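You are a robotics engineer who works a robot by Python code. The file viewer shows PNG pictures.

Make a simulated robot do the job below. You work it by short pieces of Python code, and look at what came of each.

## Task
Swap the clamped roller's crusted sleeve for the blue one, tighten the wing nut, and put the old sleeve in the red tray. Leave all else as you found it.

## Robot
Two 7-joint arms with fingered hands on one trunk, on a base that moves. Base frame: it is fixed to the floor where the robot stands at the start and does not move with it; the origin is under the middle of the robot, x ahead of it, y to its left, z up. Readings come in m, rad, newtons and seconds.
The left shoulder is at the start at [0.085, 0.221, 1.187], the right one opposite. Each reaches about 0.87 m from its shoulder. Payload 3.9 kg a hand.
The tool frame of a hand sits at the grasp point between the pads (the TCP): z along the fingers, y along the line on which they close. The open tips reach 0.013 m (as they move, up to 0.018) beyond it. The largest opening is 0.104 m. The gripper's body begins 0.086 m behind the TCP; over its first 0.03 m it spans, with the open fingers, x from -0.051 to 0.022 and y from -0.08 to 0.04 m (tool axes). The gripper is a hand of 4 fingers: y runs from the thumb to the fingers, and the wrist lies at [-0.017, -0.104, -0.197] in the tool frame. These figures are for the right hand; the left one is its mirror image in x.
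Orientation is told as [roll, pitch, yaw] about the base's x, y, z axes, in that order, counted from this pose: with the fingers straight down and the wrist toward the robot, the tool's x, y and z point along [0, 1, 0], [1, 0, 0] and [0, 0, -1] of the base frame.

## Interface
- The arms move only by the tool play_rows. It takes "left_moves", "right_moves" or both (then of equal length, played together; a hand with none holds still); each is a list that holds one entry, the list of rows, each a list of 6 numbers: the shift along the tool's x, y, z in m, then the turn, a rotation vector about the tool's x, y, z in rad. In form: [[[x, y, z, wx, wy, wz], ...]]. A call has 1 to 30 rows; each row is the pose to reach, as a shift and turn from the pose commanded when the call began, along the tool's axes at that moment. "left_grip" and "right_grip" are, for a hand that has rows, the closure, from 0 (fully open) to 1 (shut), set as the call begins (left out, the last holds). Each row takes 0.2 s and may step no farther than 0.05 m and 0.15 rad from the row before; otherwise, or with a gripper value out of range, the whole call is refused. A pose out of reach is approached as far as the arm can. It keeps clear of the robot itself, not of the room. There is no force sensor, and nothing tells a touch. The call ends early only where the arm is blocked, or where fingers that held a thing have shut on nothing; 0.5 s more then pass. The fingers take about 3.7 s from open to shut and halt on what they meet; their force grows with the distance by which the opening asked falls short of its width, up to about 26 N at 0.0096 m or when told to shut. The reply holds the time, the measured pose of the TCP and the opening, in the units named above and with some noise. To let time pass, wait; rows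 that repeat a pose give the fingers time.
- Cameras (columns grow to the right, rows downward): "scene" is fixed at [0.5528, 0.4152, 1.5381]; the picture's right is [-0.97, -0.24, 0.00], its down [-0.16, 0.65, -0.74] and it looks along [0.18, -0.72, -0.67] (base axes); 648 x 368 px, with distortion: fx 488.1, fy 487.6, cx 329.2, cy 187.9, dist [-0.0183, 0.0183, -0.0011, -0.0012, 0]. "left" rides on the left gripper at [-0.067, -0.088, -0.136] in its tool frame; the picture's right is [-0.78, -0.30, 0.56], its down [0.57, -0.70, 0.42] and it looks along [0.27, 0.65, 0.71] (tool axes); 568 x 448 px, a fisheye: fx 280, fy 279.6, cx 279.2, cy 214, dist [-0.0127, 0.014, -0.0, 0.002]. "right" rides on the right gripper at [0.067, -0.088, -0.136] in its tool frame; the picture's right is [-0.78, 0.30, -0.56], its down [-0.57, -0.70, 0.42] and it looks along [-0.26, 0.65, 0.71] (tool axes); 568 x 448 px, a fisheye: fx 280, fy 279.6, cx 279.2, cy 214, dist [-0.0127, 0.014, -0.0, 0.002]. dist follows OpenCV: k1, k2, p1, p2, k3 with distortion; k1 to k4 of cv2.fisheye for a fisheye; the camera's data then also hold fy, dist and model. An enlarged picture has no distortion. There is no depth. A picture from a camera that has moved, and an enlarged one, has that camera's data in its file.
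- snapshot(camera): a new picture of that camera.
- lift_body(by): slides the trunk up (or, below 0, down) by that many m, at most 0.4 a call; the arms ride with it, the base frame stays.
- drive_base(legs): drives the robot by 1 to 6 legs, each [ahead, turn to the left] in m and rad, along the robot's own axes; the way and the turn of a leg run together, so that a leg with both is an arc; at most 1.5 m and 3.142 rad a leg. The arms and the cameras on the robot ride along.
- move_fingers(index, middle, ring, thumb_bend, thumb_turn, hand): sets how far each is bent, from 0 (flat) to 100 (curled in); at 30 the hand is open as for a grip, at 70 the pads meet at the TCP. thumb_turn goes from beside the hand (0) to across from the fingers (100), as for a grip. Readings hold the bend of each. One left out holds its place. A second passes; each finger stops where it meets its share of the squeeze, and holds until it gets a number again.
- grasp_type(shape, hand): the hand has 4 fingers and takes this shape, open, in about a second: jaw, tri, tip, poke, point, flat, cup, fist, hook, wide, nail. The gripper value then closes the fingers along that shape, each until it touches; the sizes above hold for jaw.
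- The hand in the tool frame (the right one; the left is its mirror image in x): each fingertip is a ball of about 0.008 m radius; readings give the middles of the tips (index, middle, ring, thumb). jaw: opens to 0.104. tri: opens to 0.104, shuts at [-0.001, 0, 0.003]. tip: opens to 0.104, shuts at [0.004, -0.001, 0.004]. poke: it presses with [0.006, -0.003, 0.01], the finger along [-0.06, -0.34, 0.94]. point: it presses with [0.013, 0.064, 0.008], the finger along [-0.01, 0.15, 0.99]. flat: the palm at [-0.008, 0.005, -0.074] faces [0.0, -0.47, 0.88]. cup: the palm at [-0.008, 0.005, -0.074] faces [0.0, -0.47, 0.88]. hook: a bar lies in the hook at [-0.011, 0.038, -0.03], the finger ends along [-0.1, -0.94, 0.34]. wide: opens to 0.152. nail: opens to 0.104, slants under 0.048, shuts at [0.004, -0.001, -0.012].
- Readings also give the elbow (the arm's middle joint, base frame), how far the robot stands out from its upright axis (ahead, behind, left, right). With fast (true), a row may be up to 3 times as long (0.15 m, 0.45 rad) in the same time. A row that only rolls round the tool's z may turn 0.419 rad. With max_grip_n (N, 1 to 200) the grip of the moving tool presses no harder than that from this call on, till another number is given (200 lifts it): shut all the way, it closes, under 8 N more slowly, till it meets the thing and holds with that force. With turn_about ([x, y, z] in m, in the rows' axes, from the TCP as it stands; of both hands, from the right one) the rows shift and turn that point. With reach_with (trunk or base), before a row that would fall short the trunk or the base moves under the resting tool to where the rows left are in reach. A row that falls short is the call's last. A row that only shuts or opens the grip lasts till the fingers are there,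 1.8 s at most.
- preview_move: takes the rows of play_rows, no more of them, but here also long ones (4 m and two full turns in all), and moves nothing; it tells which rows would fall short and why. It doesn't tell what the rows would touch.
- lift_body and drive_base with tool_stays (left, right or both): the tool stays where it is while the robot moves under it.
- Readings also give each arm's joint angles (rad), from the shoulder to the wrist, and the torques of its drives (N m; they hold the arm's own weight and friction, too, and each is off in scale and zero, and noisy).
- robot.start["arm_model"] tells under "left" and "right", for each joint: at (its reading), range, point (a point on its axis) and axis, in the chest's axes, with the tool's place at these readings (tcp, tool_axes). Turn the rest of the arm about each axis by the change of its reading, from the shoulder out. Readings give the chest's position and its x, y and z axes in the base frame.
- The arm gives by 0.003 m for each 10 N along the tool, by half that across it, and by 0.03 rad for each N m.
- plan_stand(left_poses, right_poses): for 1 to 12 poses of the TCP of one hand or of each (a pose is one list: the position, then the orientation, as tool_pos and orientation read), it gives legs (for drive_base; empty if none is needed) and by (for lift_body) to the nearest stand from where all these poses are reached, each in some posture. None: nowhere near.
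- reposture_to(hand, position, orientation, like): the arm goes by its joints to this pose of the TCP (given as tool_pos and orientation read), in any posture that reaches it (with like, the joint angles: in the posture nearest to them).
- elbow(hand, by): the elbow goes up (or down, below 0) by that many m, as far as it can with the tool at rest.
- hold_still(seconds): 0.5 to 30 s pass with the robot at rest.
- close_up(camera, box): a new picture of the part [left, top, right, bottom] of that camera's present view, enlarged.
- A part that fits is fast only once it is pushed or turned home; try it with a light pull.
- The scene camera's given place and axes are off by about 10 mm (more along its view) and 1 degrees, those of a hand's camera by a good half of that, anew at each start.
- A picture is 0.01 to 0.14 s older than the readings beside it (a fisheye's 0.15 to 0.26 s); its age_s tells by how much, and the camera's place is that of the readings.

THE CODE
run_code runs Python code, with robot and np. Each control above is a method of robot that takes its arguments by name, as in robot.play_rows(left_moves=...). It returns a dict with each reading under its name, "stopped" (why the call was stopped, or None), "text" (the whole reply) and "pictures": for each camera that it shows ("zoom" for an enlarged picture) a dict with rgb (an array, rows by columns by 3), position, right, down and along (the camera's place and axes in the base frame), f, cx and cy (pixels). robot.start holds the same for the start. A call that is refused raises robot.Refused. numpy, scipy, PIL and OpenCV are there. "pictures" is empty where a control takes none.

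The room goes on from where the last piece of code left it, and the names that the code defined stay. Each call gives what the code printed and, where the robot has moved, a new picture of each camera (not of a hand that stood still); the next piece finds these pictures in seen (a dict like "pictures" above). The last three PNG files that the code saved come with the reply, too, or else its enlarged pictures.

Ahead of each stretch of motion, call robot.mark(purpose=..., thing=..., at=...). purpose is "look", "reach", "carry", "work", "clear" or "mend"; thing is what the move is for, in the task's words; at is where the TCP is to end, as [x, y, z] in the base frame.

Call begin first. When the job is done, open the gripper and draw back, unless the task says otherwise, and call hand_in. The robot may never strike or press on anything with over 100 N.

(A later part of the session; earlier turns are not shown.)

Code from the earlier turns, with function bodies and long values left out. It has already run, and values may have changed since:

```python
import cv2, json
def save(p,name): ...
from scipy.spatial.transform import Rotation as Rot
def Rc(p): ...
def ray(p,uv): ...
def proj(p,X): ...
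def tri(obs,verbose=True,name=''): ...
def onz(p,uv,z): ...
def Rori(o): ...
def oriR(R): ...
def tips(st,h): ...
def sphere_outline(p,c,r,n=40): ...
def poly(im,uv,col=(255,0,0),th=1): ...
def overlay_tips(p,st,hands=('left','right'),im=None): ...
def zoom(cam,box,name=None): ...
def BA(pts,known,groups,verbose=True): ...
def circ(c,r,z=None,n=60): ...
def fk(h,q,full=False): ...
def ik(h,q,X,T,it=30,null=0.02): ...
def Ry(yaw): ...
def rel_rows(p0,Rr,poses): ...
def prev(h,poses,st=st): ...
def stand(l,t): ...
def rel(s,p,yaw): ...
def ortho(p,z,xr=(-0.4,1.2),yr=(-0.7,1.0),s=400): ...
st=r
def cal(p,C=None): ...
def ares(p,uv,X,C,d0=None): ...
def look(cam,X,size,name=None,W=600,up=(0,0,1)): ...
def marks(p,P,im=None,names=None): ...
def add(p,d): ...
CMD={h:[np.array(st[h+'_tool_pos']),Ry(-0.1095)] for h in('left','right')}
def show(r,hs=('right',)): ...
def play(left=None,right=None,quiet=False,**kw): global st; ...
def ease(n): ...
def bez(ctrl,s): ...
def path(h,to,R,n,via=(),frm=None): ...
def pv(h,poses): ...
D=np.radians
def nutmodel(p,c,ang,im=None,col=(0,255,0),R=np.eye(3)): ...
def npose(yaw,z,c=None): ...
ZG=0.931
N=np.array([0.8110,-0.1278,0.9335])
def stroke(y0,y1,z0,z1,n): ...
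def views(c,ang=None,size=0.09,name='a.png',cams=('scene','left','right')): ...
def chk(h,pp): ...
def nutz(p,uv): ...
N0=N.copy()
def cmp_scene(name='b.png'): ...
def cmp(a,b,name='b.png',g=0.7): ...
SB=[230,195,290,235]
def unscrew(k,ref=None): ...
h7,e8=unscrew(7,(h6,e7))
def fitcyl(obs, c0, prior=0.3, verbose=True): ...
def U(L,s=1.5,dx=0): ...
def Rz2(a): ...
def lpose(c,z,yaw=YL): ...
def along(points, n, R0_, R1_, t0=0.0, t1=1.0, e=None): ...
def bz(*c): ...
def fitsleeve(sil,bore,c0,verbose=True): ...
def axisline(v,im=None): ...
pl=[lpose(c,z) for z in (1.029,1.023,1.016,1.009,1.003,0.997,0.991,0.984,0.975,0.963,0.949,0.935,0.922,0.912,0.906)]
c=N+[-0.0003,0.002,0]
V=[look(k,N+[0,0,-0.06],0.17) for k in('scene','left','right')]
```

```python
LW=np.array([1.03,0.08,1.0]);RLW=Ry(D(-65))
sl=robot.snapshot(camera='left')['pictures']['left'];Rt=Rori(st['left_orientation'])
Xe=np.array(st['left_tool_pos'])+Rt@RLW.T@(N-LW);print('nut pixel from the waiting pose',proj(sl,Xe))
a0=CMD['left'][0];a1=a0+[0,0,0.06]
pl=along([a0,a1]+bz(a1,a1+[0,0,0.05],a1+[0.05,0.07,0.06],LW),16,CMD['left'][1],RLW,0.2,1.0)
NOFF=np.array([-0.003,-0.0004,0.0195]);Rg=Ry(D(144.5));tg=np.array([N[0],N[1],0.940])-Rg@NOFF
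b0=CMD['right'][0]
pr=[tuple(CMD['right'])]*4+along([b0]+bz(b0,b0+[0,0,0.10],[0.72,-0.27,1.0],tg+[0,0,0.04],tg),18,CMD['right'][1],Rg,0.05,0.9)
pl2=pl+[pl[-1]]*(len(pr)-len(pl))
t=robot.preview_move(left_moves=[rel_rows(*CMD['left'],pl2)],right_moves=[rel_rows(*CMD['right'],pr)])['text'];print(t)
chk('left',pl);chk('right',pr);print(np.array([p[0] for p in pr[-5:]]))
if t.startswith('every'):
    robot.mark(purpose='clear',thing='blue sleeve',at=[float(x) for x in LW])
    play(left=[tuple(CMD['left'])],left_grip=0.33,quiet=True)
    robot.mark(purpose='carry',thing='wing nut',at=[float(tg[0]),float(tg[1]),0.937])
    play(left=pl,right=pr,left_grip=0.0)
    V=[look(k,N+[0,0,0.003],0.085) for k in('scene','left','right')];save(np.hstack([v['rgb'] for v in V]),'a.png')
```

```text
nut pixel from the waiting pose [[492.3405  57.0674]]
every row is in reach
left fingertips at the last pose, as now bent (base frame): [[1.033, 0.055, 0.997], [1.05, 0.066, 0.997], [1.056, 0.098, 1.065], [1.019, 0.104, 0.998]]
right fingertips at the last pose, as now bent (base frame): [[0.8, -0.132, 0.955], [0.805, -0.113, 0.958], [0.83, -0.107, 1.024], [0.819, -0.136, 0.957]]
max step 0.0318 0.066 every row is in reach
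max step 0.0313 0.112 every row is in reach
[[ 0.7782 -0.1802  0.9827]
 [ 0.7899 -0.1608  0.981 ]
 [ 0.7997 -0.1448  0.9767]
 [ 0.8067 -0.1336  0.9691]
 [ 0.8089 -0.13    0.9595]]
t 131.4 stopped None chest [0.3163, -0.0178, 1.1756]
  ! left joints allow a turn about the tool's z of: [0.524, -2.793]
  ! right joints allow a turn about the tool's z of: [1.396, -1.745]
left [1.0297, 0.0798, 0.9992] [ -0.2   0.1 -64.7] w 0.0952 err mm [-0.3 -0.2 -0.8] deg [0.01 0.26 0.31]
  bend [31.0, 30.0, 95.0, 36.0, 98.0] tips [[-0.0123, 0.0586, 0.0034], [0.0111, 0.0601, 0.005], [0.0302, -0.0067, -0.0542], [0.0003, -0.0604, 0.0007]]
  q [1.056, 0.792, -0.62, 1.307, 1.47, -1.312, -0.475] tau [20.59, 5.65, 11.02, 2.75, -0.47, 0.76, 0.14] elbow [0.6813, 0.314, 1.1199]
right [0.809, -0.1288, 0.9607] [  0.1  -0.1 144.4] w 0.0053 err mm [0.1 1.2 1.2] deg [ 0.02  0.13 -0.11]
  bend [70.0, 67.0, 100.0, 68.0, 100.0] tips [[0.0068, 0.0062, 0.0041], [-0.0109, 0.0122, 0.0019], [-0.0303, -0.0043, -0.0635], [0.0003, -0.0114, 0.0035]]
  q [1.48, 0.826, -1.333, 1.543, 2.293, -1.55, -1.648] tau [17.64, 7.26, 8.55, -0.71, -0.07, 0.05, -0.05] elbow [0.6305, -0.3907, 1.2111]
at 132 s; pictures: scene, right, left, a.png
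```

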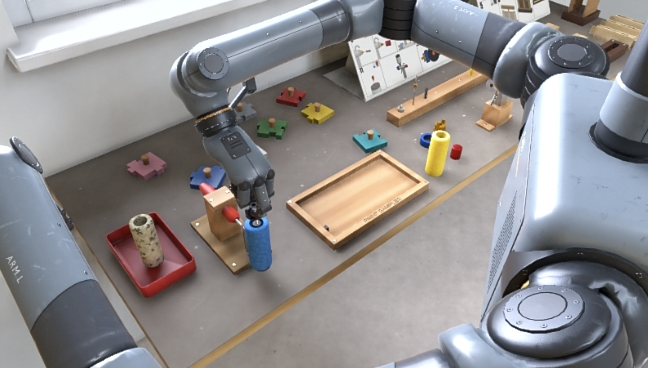

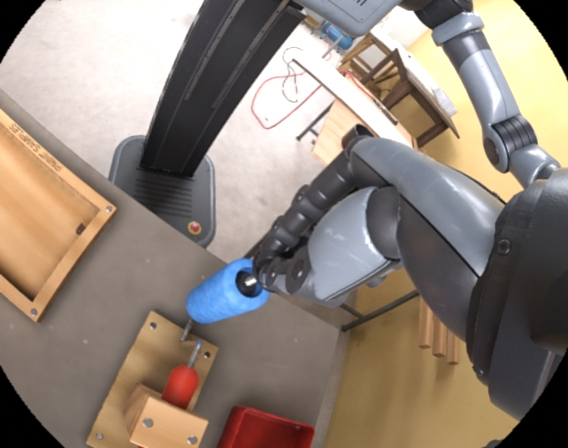

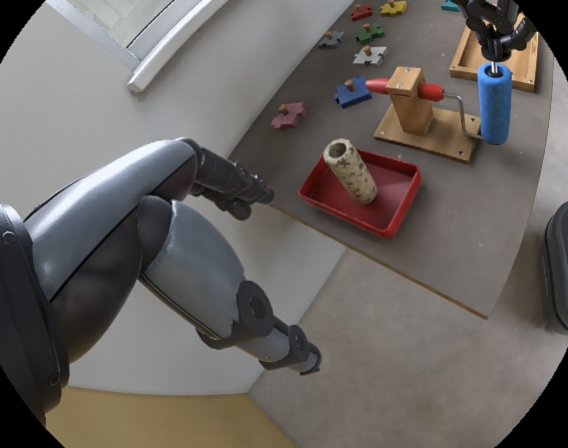

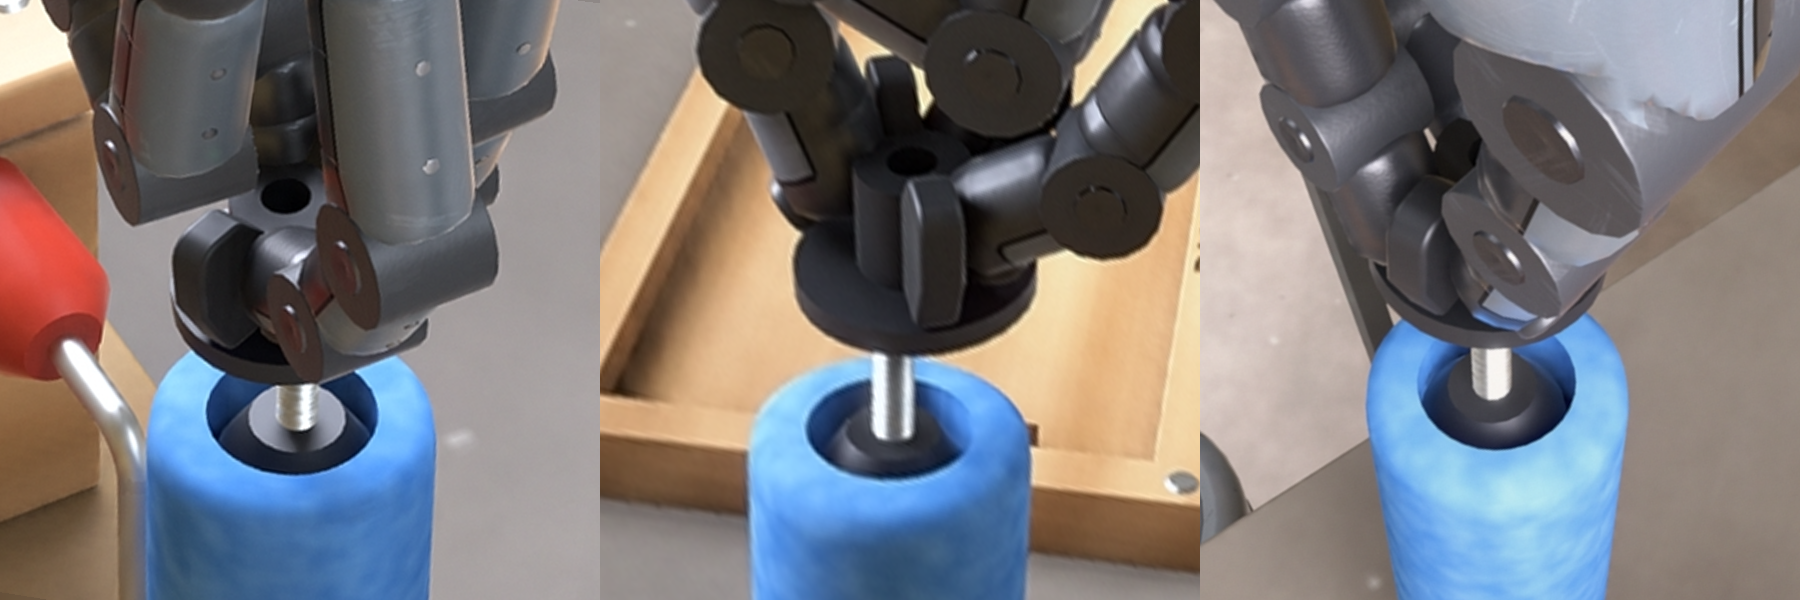

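```python
V=[look(k,N+[0,0,0.004],0.066,W=900) for k in('scene','left','right')]
def gam(im,g=0.6): return np.clip((im/255.)**g*255,0,255).astype(np.uint8)
for v,n_ in zip(V,'abc'): save(gam(v['rgb']),n_+'.png')
```

```text
at 135 s; pictures: a.png, b.png, c.png
```

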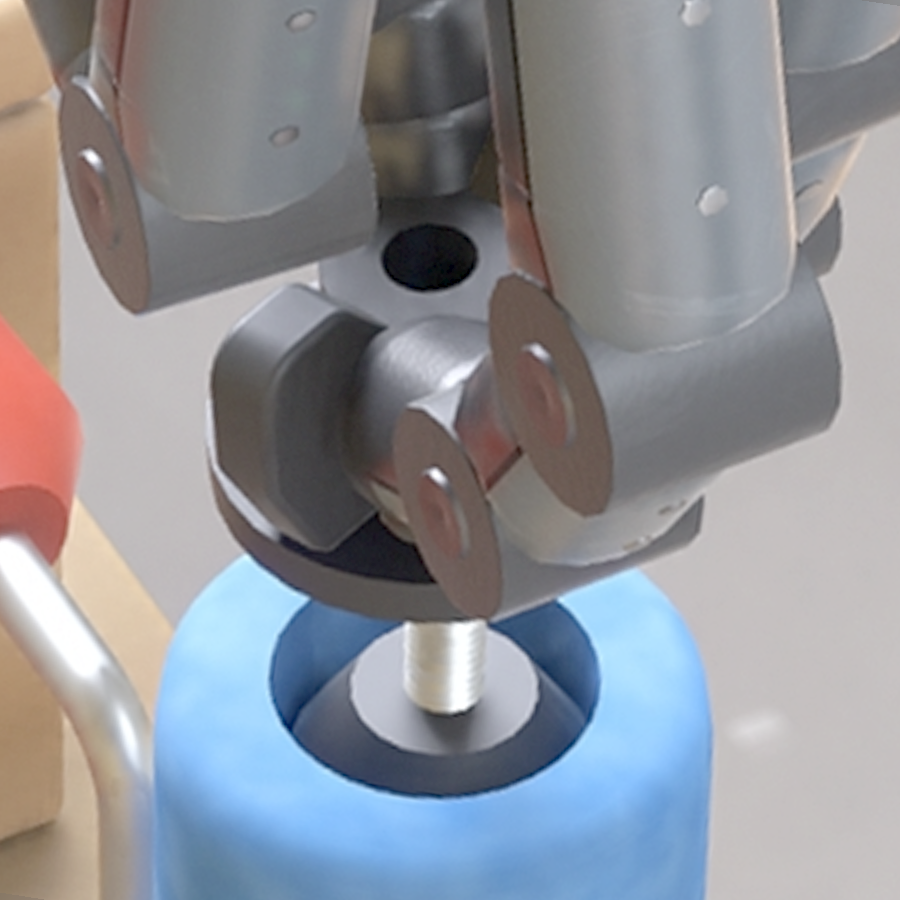

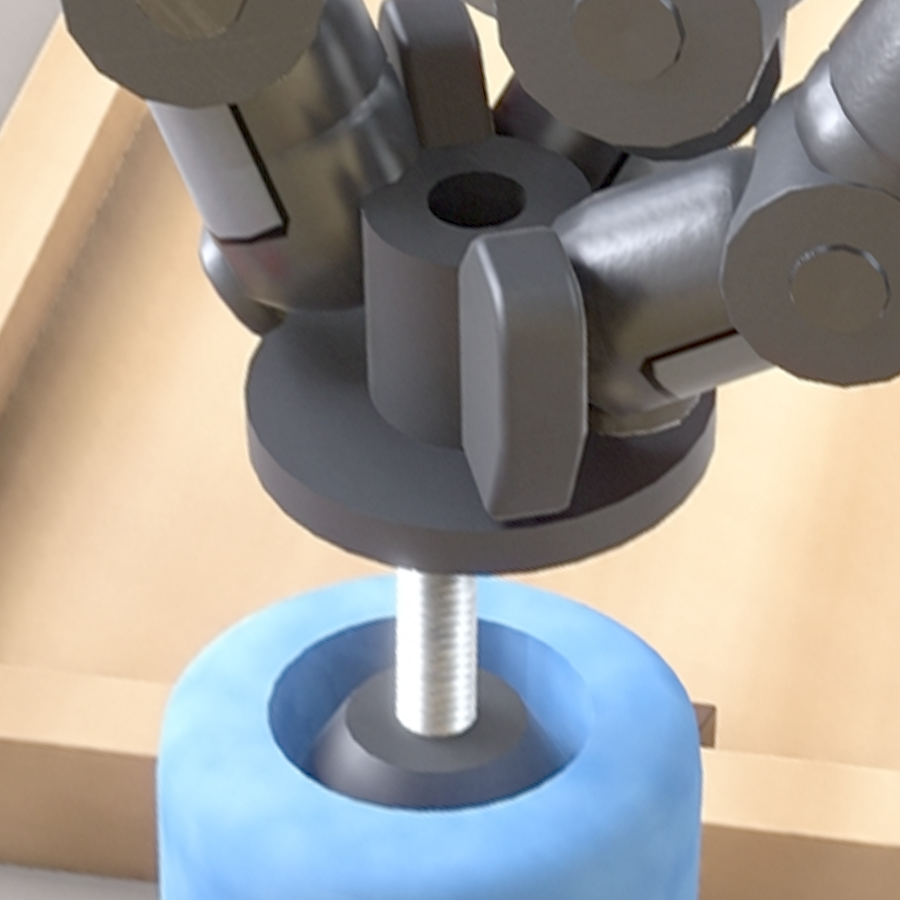

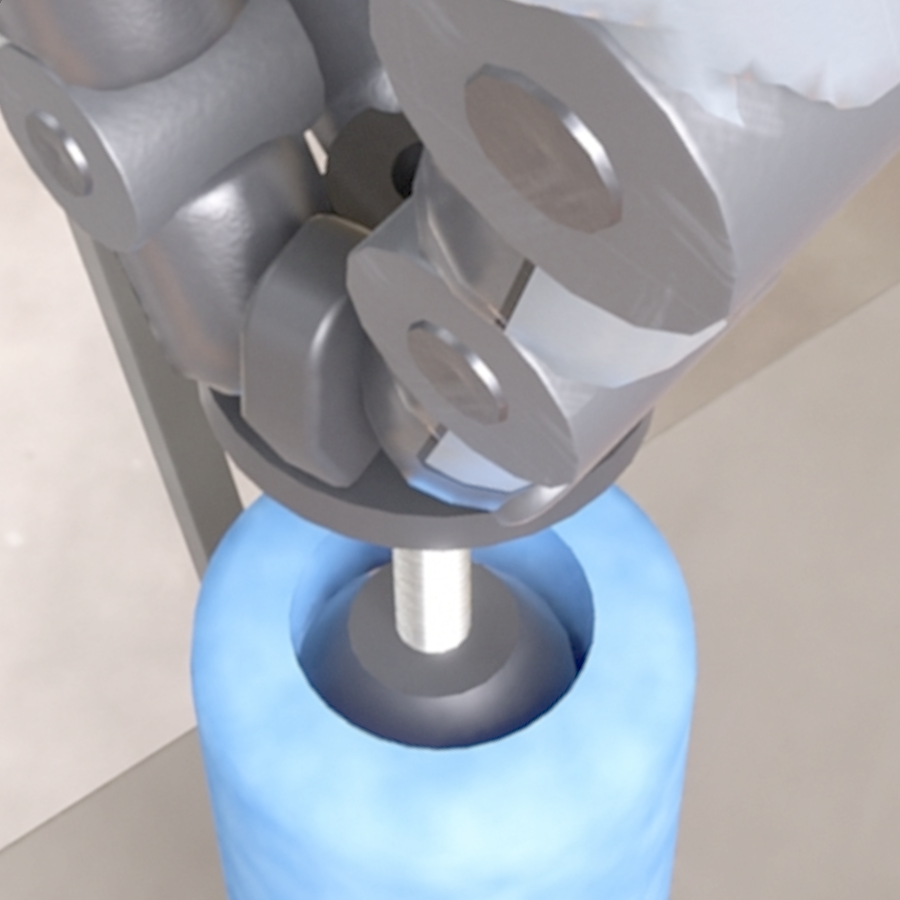

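```python
def anchor(v,uv,X):
    o,d=ray(cal(v),uv);w=dict(v);w['position']=np.array(v['position'])+(X-(o+d*((X-o)@d)));return w
cc=[(444,686),(437,714),(433,625)]
CT=tri([(cal(v),uv) for v,uv in zip(V,cc)],name='core top')
CT=np.array([N[0],N[1],0.9122])
W_=[anchor(v,uv,CT) for v,uv in zip(V,cc)]
obs=[(W_[0],0,0,[(430,258)]),(W_[0],0.017,-0.016,[(206,440),(228,500),(280,548),(350,574),(430,583)]),(W_[0],0.017,-0.020,[(225,530),(285,585),(350,610),(420,620)]),
(W_[1],0,0,[(477,199)]),(W_[1],0.017,-0.016,[(246,395),(262,340),(270,455),(340,503),(430,526),(480,528),(600,508),(690,450),(716,395)]),(W_[1],0.017,-0.020,[(270,498),(340,548),(480,573),(600,553),(690,492)]),
(W_[2],0.0035,0,[(392,180),(410,144)]),(W_[2],0.008,0,[(327,170),(365,111)]),(W_[2],0.017,-0.016,[(215,400),(255,452),(330,498),(430,516),(560,490),(640,420)]),(W_[2],0.017,-0.020,[(240,470),(320,526),(430,548),(540,532),(615,485)])]
c,a=fitcyl(obs,np.array(st['right_tool_pos']))
bot=c-0.02*a;print('bottom rel stud',(bot-[N[0],N[1],0.9322])*1000)
Rt=Rori(st['right_orientation']);print('in tool',Rt.T@(bot-st['right_tool_pos']),Rt.T@a)
save(np.hstack([cv2.resize(nutmodel(v,c,D(73),im=gam(v['rgb']),R=Rz2(a)),(600,600),interpolation=cv2.INTER_AREA) for v in W_]),'a.png')
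```

```text
core top [ 0.8106 -0.1282  0.9126] [np.float64(0.5), np.float64(0.9), np.float64(1.2)]
c [ 0.8109 -0.1225  0.9615] axis [0.0697 0.0387 0.9968] tilt 4.6 rms 0.2 sd [0.0001 0.0001 0.0001 0.0089 0.01  ]
bottom rel stud [-1.4698  4.5078  9.3862]
in tool [-0.0048  0.0027  0.0191] [-0.0711 -0.0321 -0.997 ]
at 135 s; pictures: a.png
```

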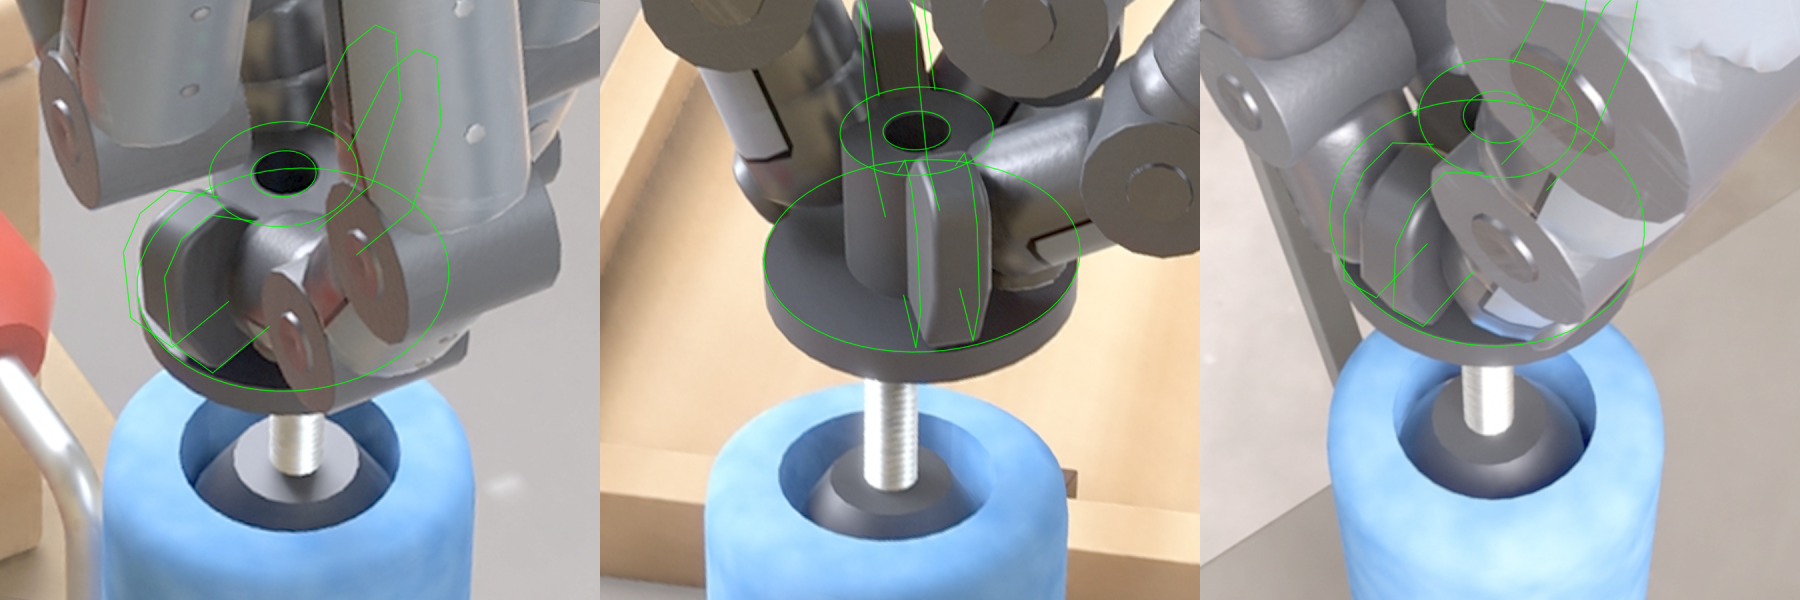

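```python
Rfix=Rz2(a).T;tcp=np.array(st['right_tool_pos']);tgt=np.array([N[0],N[1],0.9322+0.002])
newtcp=tgt+Rfix@(tcp-bot);dp=newtcp-tcp;print(dp)
robot.mark(purpose='work',thing='wing nut',at=[float(newtcp[0]),float(newtcp[1]),0.937])
play(right=path('right',CMD['right'][0]+dp,Rfix@CMD['right'][1],4))
V=[look(k,N+[0,0,0.004],0.066,W=900) for k in('scene','left','right')]
for v,n_ in zip(V,'abc'): save(gam(v['rgb']),n_+'.png')
```

```text
[ 0.0001 -0.0052 -0.0077]
t 135.7 stopped None chest [0.3159, -0.0179, 1.1751]
  ! right joints allow a turn about the tool's z of: [1.396, -1.745]
right [0.8098, -0.1343, 0.9525] [ -3.9   1.9 144.3] w 0.0053 err mm [0.7 1.  0.7] deg [-0.18  0.14 -0.17]
  bend [70.0, 67.0, 100.0, 68.0, 100.0] tips [[0.0068, 0.0062, 0.0041], [-0.0109, 0.0122, 0.0019], [-0.0303, -0.0043, -0.0635], [-0.0009, -0.0111, 0.0031]]
  q [1.475, 0.887, -1.354, 1.62, 2.272, -1.463, -1.691] tau [17.92, 6.89, 8.24, -0.43, 0.03, 0.01, -0.14] elbow [0.6226, -0.4056, 1.2144]
at 137 s; pictures: scene, right, a.png, b.png, c.png
```

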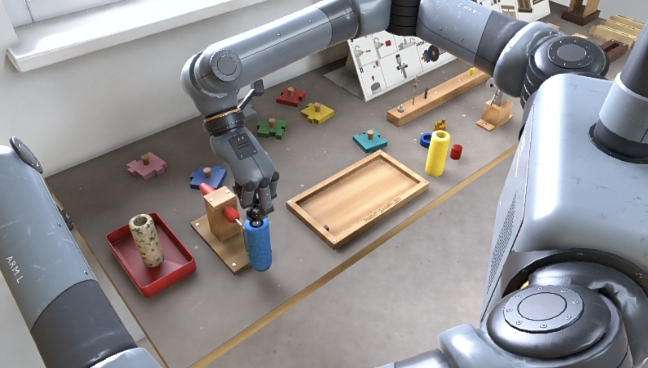

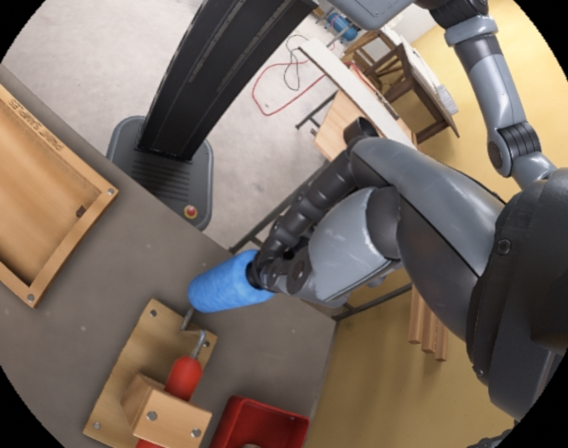

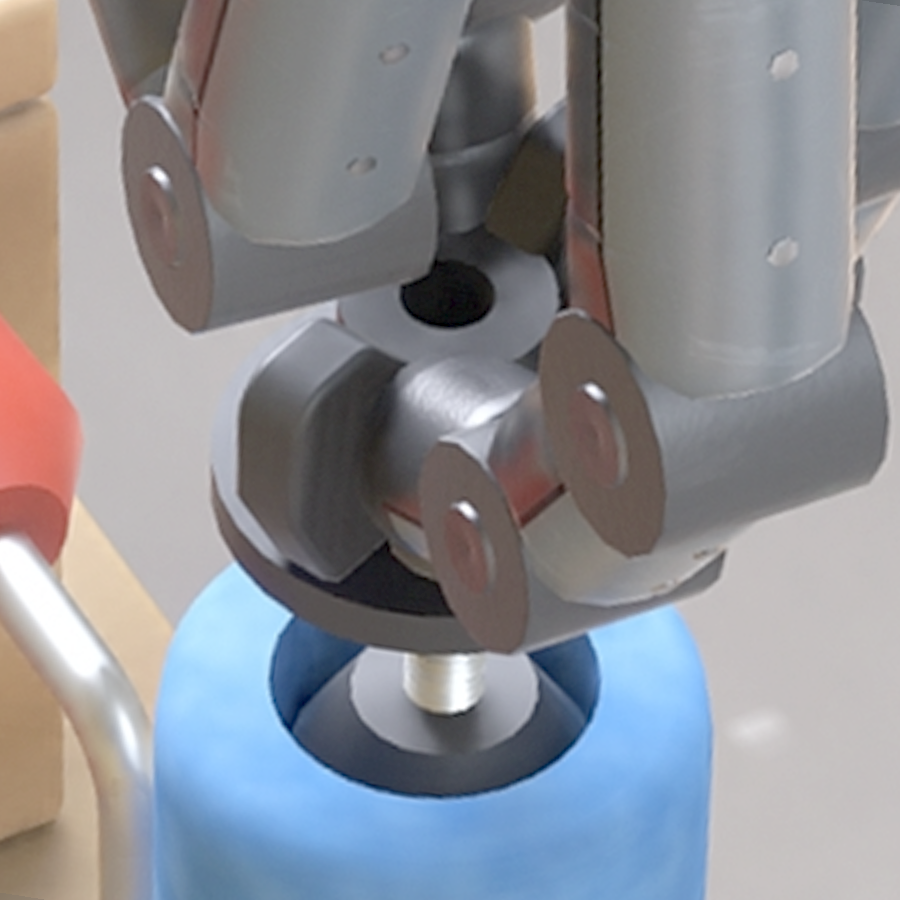

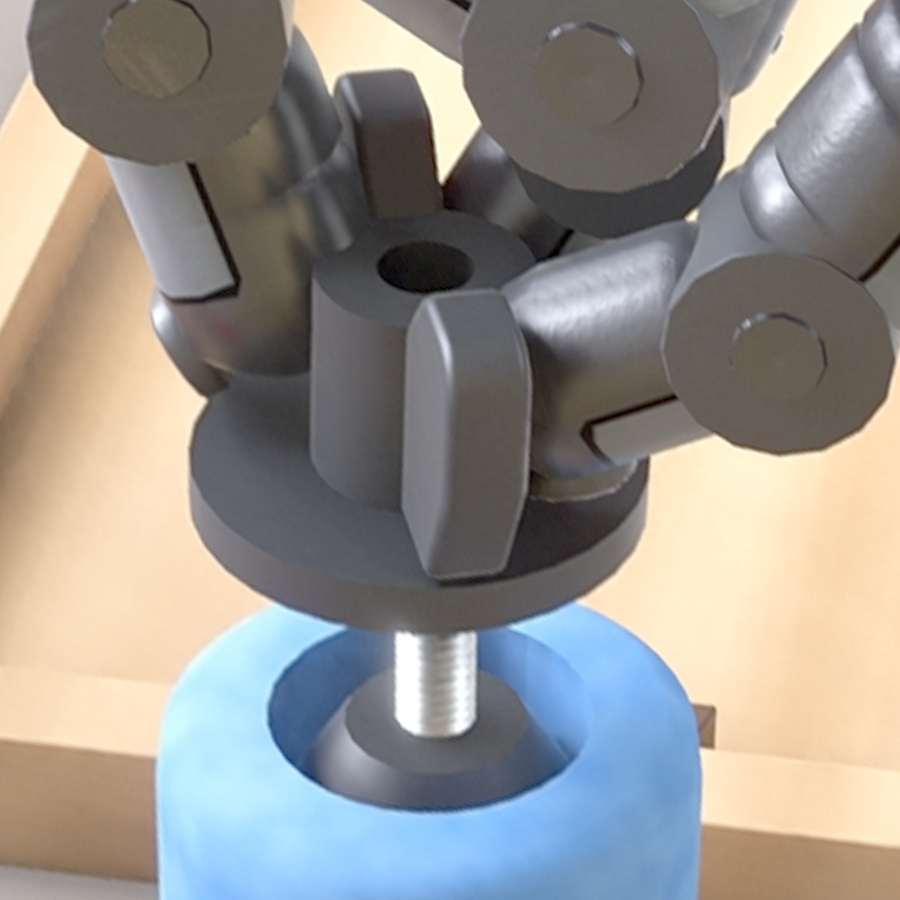

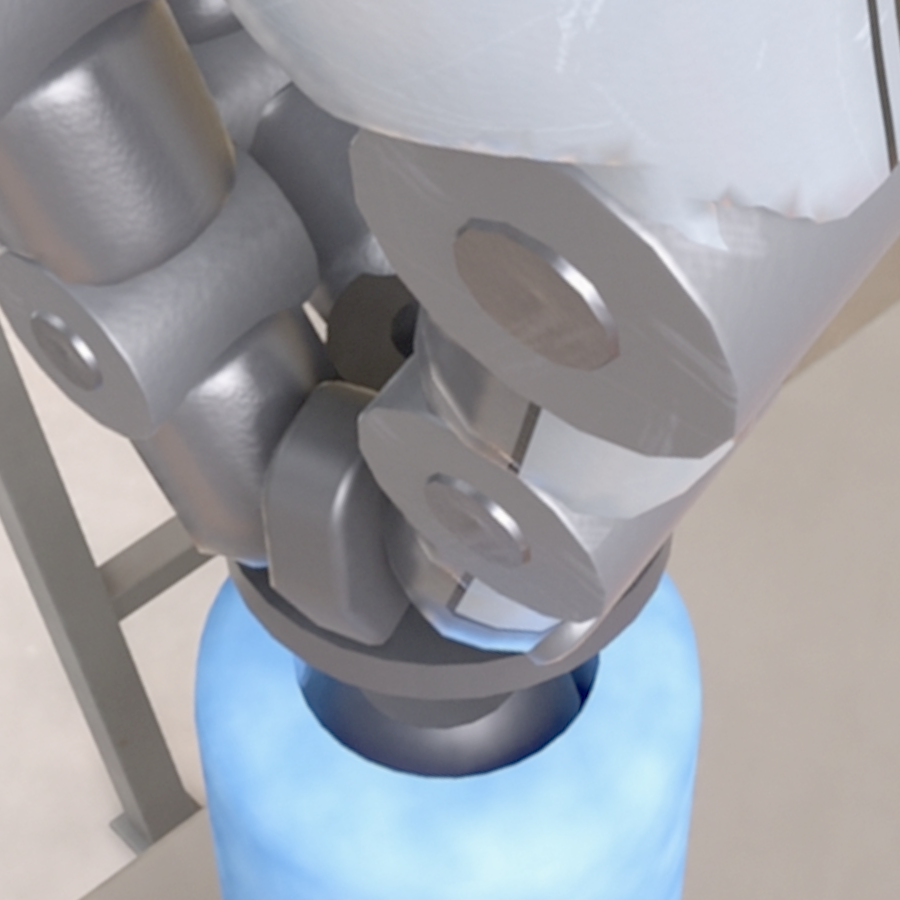

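```python
W_=[anchor(v,uv,CT) for v,uv in zip(V,[(444,686),(436,715),(438,660)])]
obs=[(W_[0],0,0,[(448,293)]),(W_[0],0.017,-0.016,[(211,465),(235,380),(235,525),(285,575),(350,603),(430,617)]),(W_[0],0.017,-0.020,[(240,565),(300,615),(360,641),(440,653)]),
(W_[1],0,0,[(425,267)]),(W_[1],0.017,-0.016,[(190,455),(207,403),(215,512),(290,562),(415,587),(540,567),(620,515),(649,460)]),(W_[1],0.017,-0.020,[(215,560),(285,607),(415,632),(540,613),(625,555)]),
(W_[2],0.0035,0,[(391,330),(410,299)]),(W_[2],0.008,0,[(327,335),(360,277)]),(W_[2],0.017,-0.016,[(240,570),(290,622),(360,653),(440,663),(650,570)]),(W_[2],0.017,-0.020,[(280,645),(350,684),(440,698),(540,682),(620,635)])]
c,a=fitcyl(obs,np.array(st['right_tool_pos']))
bot=c-0.02*a;e=bot-[N[0],N[1],0.9322];print('bottom rel stud',e*1000)
assert np.linalg.norm(e[:2])<0.0025
p0=CMD['right'][0].copy();Rn=CMD['right'][1];d=np.array([-e[0],-e[1],0])
play(right=[(p0+d+[0,0,dz],Rn) for dz in (-0.0005,-0.0015,-0.003,-0.005,-0.007)])
V=[look(k,N+[0,0,0.004],0.066) for k in('scene','left','right')];save(gam(np.hstack([v['rgb'] for v in V])),'a.png')
```

```text
c [ 0.812  -0.1281  0.9529] axis [0.0008 0.0208 0.9998] tilt 1.2 rms 0.21 sd [0.0001 0.0001 0.0001 0.0084 0.0106]
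bottom rel stud [ 0.9846 -0.7433  0.6689]
t 139.9 stopped None chest [0.316, -0.0177, 1.1751]
  ! right joints allow a turn about the tool's z of: [1.396, -1.745]
right [0.8085, -0.1342, 0.9442] [ -3.9   1.9 144.3] w 0.0053 err mm [ 0.4  0.3 -0.6] deg [-0.18  0.14 -0.17]
  bend [70.0, 67.0, 100.0, 68.0, 100.0] tips [[0.0068, 0.0062, 0.0041], [-0.0109, 0.0122, 0.0019], [-0.0303, -0.0043, -0.0635], [0.0005, -0.0109, 0.0028]]
  q [1.463, 0.883, -1.358, 1.62, 2.262, -1.456, -1.695] tau [17.07, 6.43, 8.35, -0.92, -0.22, 0.04, -0.12] elbow [0.6237, -0.4059, 1.2152]
at 140 s; pictures: scene, right, a.png
```

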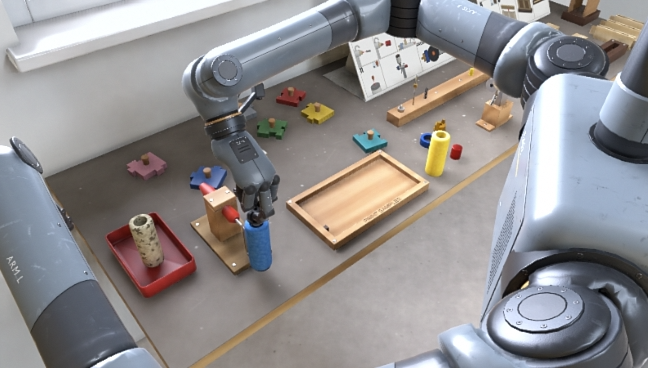

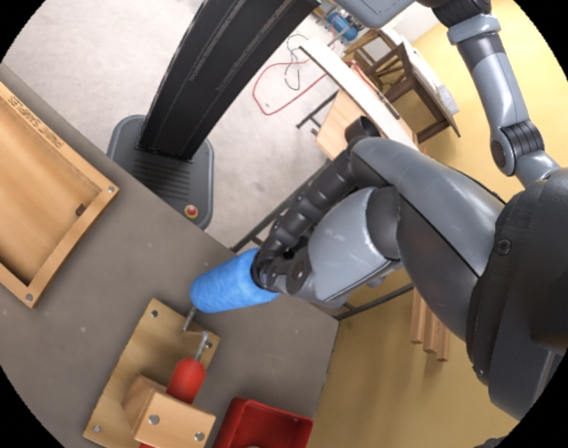

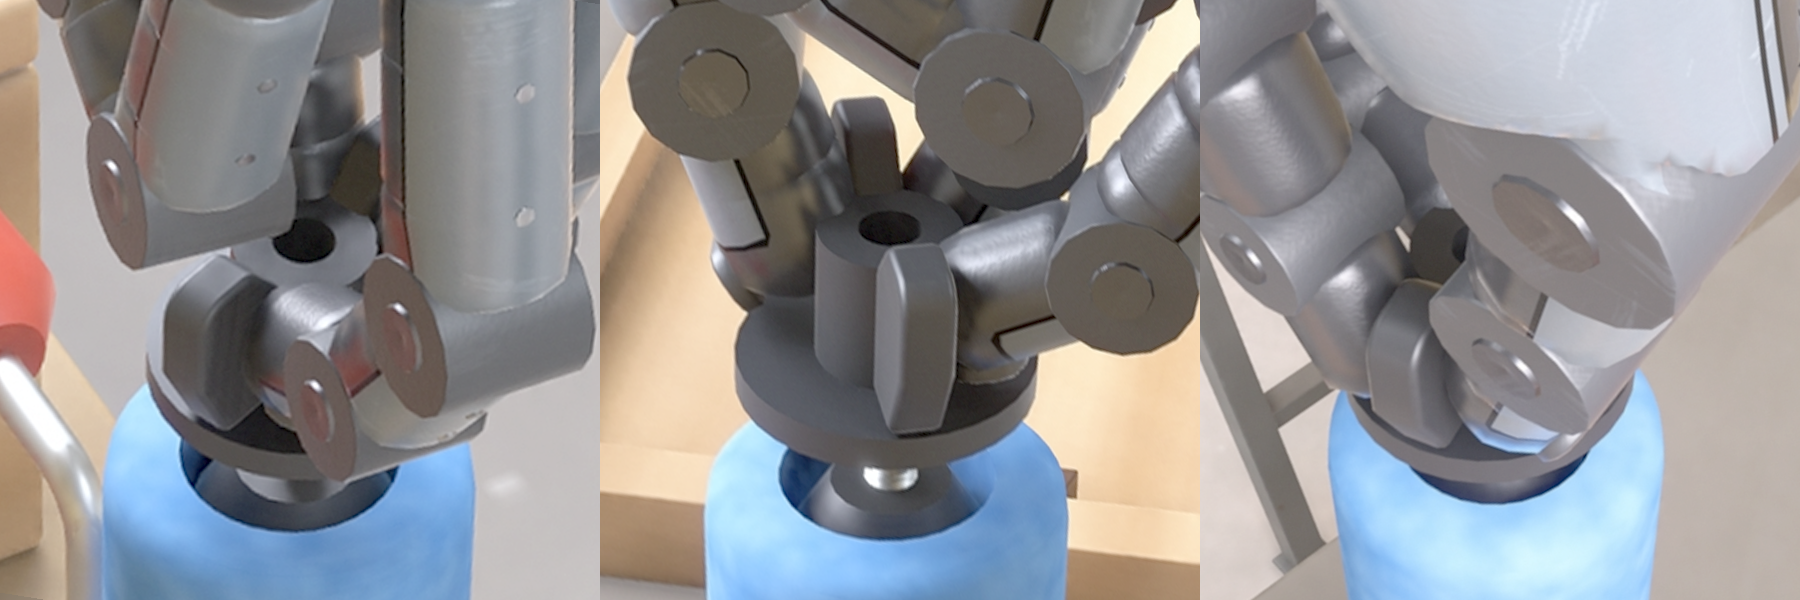

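```python
p0=CMD['right'][0].copy();Rn=CMD['right'][1].copy()
play(right=[(p0+[0,0,dz],Rn) for dz in (-0.003,-0.006,-0.008,-0.009)])
s0=zoom('scene',SB);Va=[look(k,N+[0,0,0.004],0.066) for k in('scene','left','right')];save(gam(np.hstack([v['rgb'] for v in Va])),'a.png')
def about(pose,deg,dz=0):
    Rz=Rot.from_euler('z',D(deg)).as_matrix();c=np.array([N[0]-0.0003,N[1]-0.0003,0]);return (c+Rz@(pose[0]-c)+[0,0,dz],Rz@pose[1])
base=tuple(CMD['right'])
e_=np.cumsum(np.r_[0.4,0.8,np.ones(21),0.8,0.4]);e_/=e_[-1]
pp=[about(base,-180*s,-0.0005*s) for s in e_]
print(st['right_tool_pos'])
if st['right_tool_pos'][2]<0.9395 and chk('right',pp):
    play(right=pp)
    s1=zoom('scene',SB);Vb=[look(k,N+[0,0,0.004],0.066) for k in('scene','left','right')];save(gam(np.hstack([v['rgb'] for v in Vb])),'b.png');cmp(h7,s1,'c.png')
```

```text
t 143.3 stopped None chest [0.3159, -0.0176, 1.1751]
  ! right joints allow a turn about the tool's z of: [1.222, -1.745]
right [0.8087, -0.1336, 0.9371] [ -3.9   1.8 144.3] w 0.0052 err mm [0.6 0.9 1.3] deg [-0.11  0.24 -0.17]
  bend [70.0, 67.0, 100.0, 68.0, 100.0] tips [[0.0068, 0.0062, 0.0041], [-0.0109, 0.0122, 0.0019], [-0.0303, -0.0043, -0.0635], [0.0005, -0.0109, 0.0028]]
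  q [1.45, 0.874, -1.361, 1.616, 2.251, -1.447, -1.7] tau [17.25, 7.6, 8.66, -0.47, -0.2, 0.04, -0.12] elbow [0.625, -0.4071, 1.2081]
[0.8087, -0.1336, 0.9371]
max step 0.0009 0.134 every row is in reach
t 149.7 stopped None chest [0.3163, -0.0165, 1.174]
  ! right joints allow a turn about the tool's z of: [1.047, -4.712]
right [0.8139, -0.1212, 0.9364] [ -4.3   1.9 -35.6] w 0.0051 err mm [0.6 0.5 1.1] deg [-0.18  0.04 -0.  ]
  bend [70.0, 68.0, 100.0, 68.0, 100.0] tips [[0.007, 0.0048, 0.0038], [-0.0109, 0.0122, 0.0019], [-0.0303, -0.0043, -0.0635], [0.0005, -0.0109, 0.0028]]
  q [1.524, 0.845, -1.592, 2.164, 1.023, -1.658, 2.164] tau [14.38, 4.44, 7.24, 0.26, -0.77, -0.16, -0.14] elbow [0.6311, -0.3922, 1.2173]
at 150 s; pictures: scene, right, a.png, b.png, c.png
```

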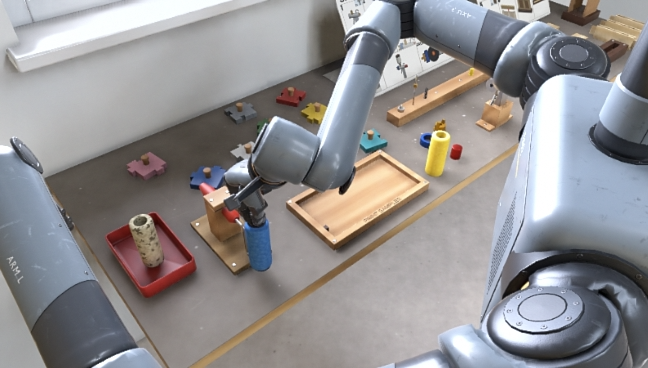

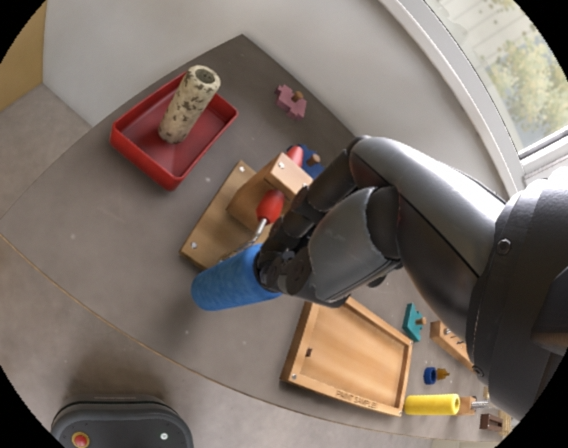

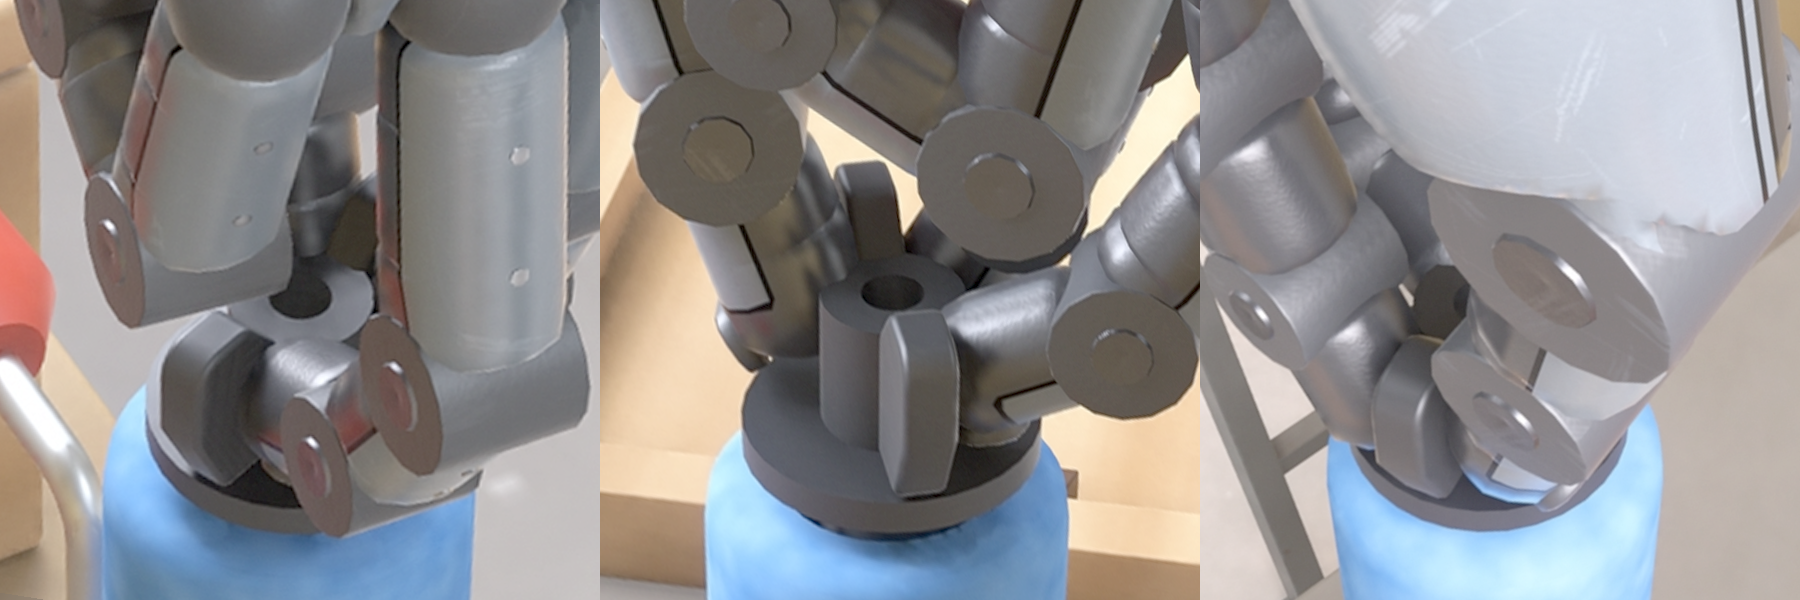

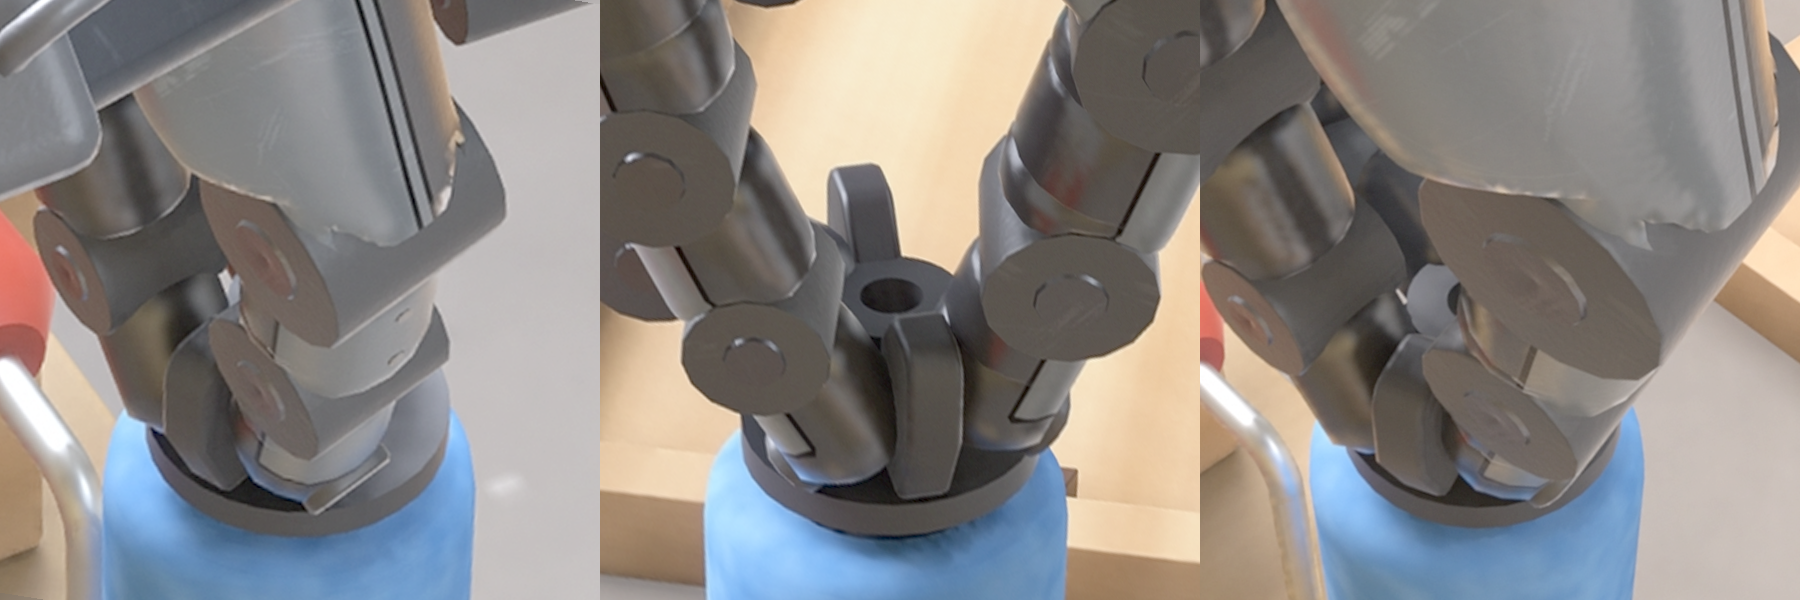

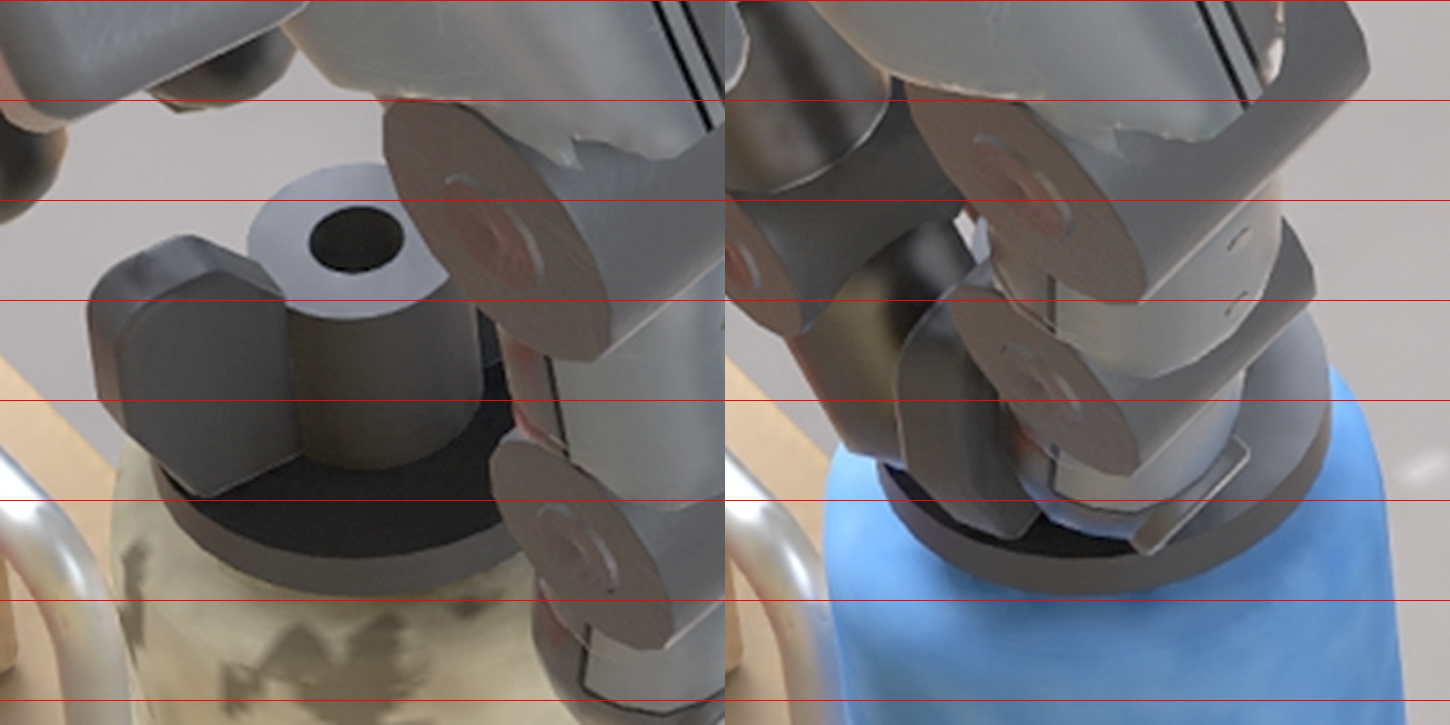

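```python
OFF=np.array([-0.0025,0.0012,0]);N=np.array([0.8108,-0.1281,0.9335]);Y1=152
def screw(k,deg=180,force=18):
    # k: half turns still out before this stroke
    z=ZG+0.0005*k-0.0003
    y=np.degrees(oriR(CMD['right'][1])[2]);zc=CMD['right'][0][2]
    pp=[tuple(CMD['right'])]
    if CMD['right'][1][2,2]>-0.9999: pp.append(npose(y,zc))
    pp+=stroke(y,Y1,zc,z,13)
    assert chk('right',pp)
    r=play(right=pp,right_grip=0.45,quiet=True)
    assert not r['stopped'] and abs(np.degrees(r['right_orientation'][2])-Y1)<2, r['text']
    h=zoom('scene',SB);vl=look('left',N0+[0,0,0.004],0.066)
    s=stroke(Y1,Y1-deg,z,z-0.0005*deg/180,max(4,int(16*deg/180+0.5)))
    assert chk('right',s)
    r=play(right=[tuple(CMD['right'])]+s,right_grip=1.0,max_grip_n=force)
    e=zoom('scene',SB);ve=look('left',N0+[0,0,0.004],0.066)
    save(gam(np.hstack([vl['rgb'],ve['rgb']])),'a.png');cmp(h,e,'b.png');return h,e,vl,ve
o7=screw(7)
```

```text
max step 0.0042 0.333 right hand would fall short: row 14, 15 (row 14: the arm would meet the robot's body; short by 0.0 m and 1.431 rad; another posture of the arm reaches the last pose; with reach_with the robot looks for a place from which the rows are in reach)
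Traceback (most recent call last):
  File "code52", line 19, in <module>
    o7=screw(7)
  File "code52", line 10, in screw
    assert chk('right',pp)
           ~~~^^^^^^^^^^^^
AssertionError
at 152 s; pictures: scene
```

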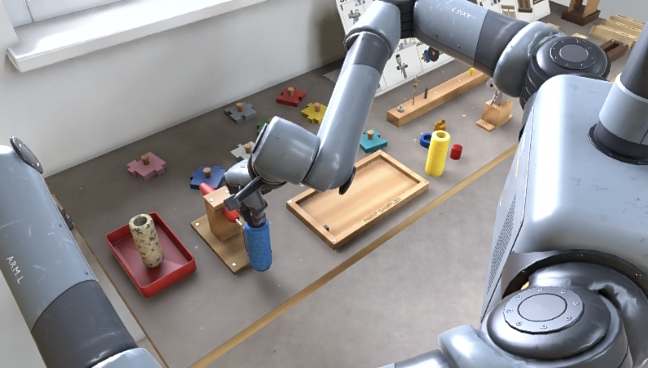

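```python
y=np.degrees(oriR(CMD['right'][1])[2]);zc=CMD['right'][0][2]
for y1 in (60,70,80,100,144.5,152):
    for n_ in (13,20):
        print(y1,n_,pv('right',[npose(y,zc)]+stroke(y,y1,zc,0.9342,n_)).split('\n')[0][:200])
```

```text
60 13 every row is in reach
60 20 every row is in reach
70 13 every row is in reach
70 20 every row is in reach
80 13 every row is in reach
80 20 every row is in reach
100 13 every row is in reach
100 20 every row is in reach
144.5 13 every row is in reach
144.5 20 every row is in reach
152 13 right hand would fall short: row 13, 14 (row 13: the arm would meet the robot's body; short by 0.0 m and 1.431 rad; another posture of the arm reaches the last pose; with reach_with the robot looks fo
152 20 right hand would fall short: row 20, 21 (row 20: the arm would meet the robot's body; short by 0.001 m and 1.396 rad; another posture of the arm reaches the last pose; with reach_with the robot looks
at 154 s; pictures: scene
```

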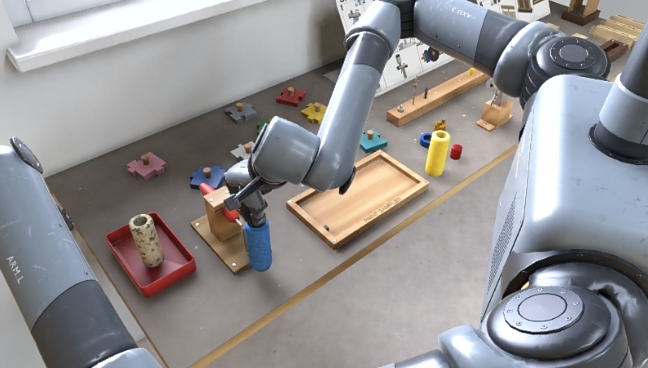

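```python
def rel_rows(p0,Rr,poses):
    out=[];last=np.zeros(3)
    for p,R in poses:
        w=Rot.from_matrix(Rr.T@R).as_rotvec();n_=np.linalg.norm(w)
        if n_>1:
            w2=w*(1-2*np.pi/n_)
            if np.linalg.norm(w2-last)<np.linalg.norm(w-last): w=w2
        last=w;out.append(list(map(float,np.r_[Rr.T@(np.array(p)-p0),w])))
    return out
try: o7=screw(7)
except robot.Refused as ex: print('refused',ex)
```

```text
max step 0.0042 0.333 every row is in reach
max step 0.0007 0.259 every row is in reach
t 167.1 stopped None chest [0.3162, -0.0175, 1.1754]
  ! right joints allow a turn about the tool's z of: [1.047, -1.396]
right [0.8101, -0.125, 0.9352] [  0.2  -0.1 -28.1] w 0.0153 err mm [-0.8  0.3  1.5] deg [ 0.15 -0.21 -0.07]
  bend [69.0, 60.0, 100.0, 66.0, 100.0] tips [[0.0083, 0.0119, 0.0019], [-0.0109, 0.0208, 0.004], [-0.0303, -0.0041, -0.0635], [-0.0012, -0.0109, 0.0021]]
  q [1.459, 0.935, -1.604, 2.264, 0.843, -1.564, 2.114] tau [15.81, 5.49, 8.55, -0.42, -1.79, -0.2, -0.04] elbow [0.6105, -0.4192, 1.2077]
at 167 s; pictures: scene, right, a.png, b.png
```

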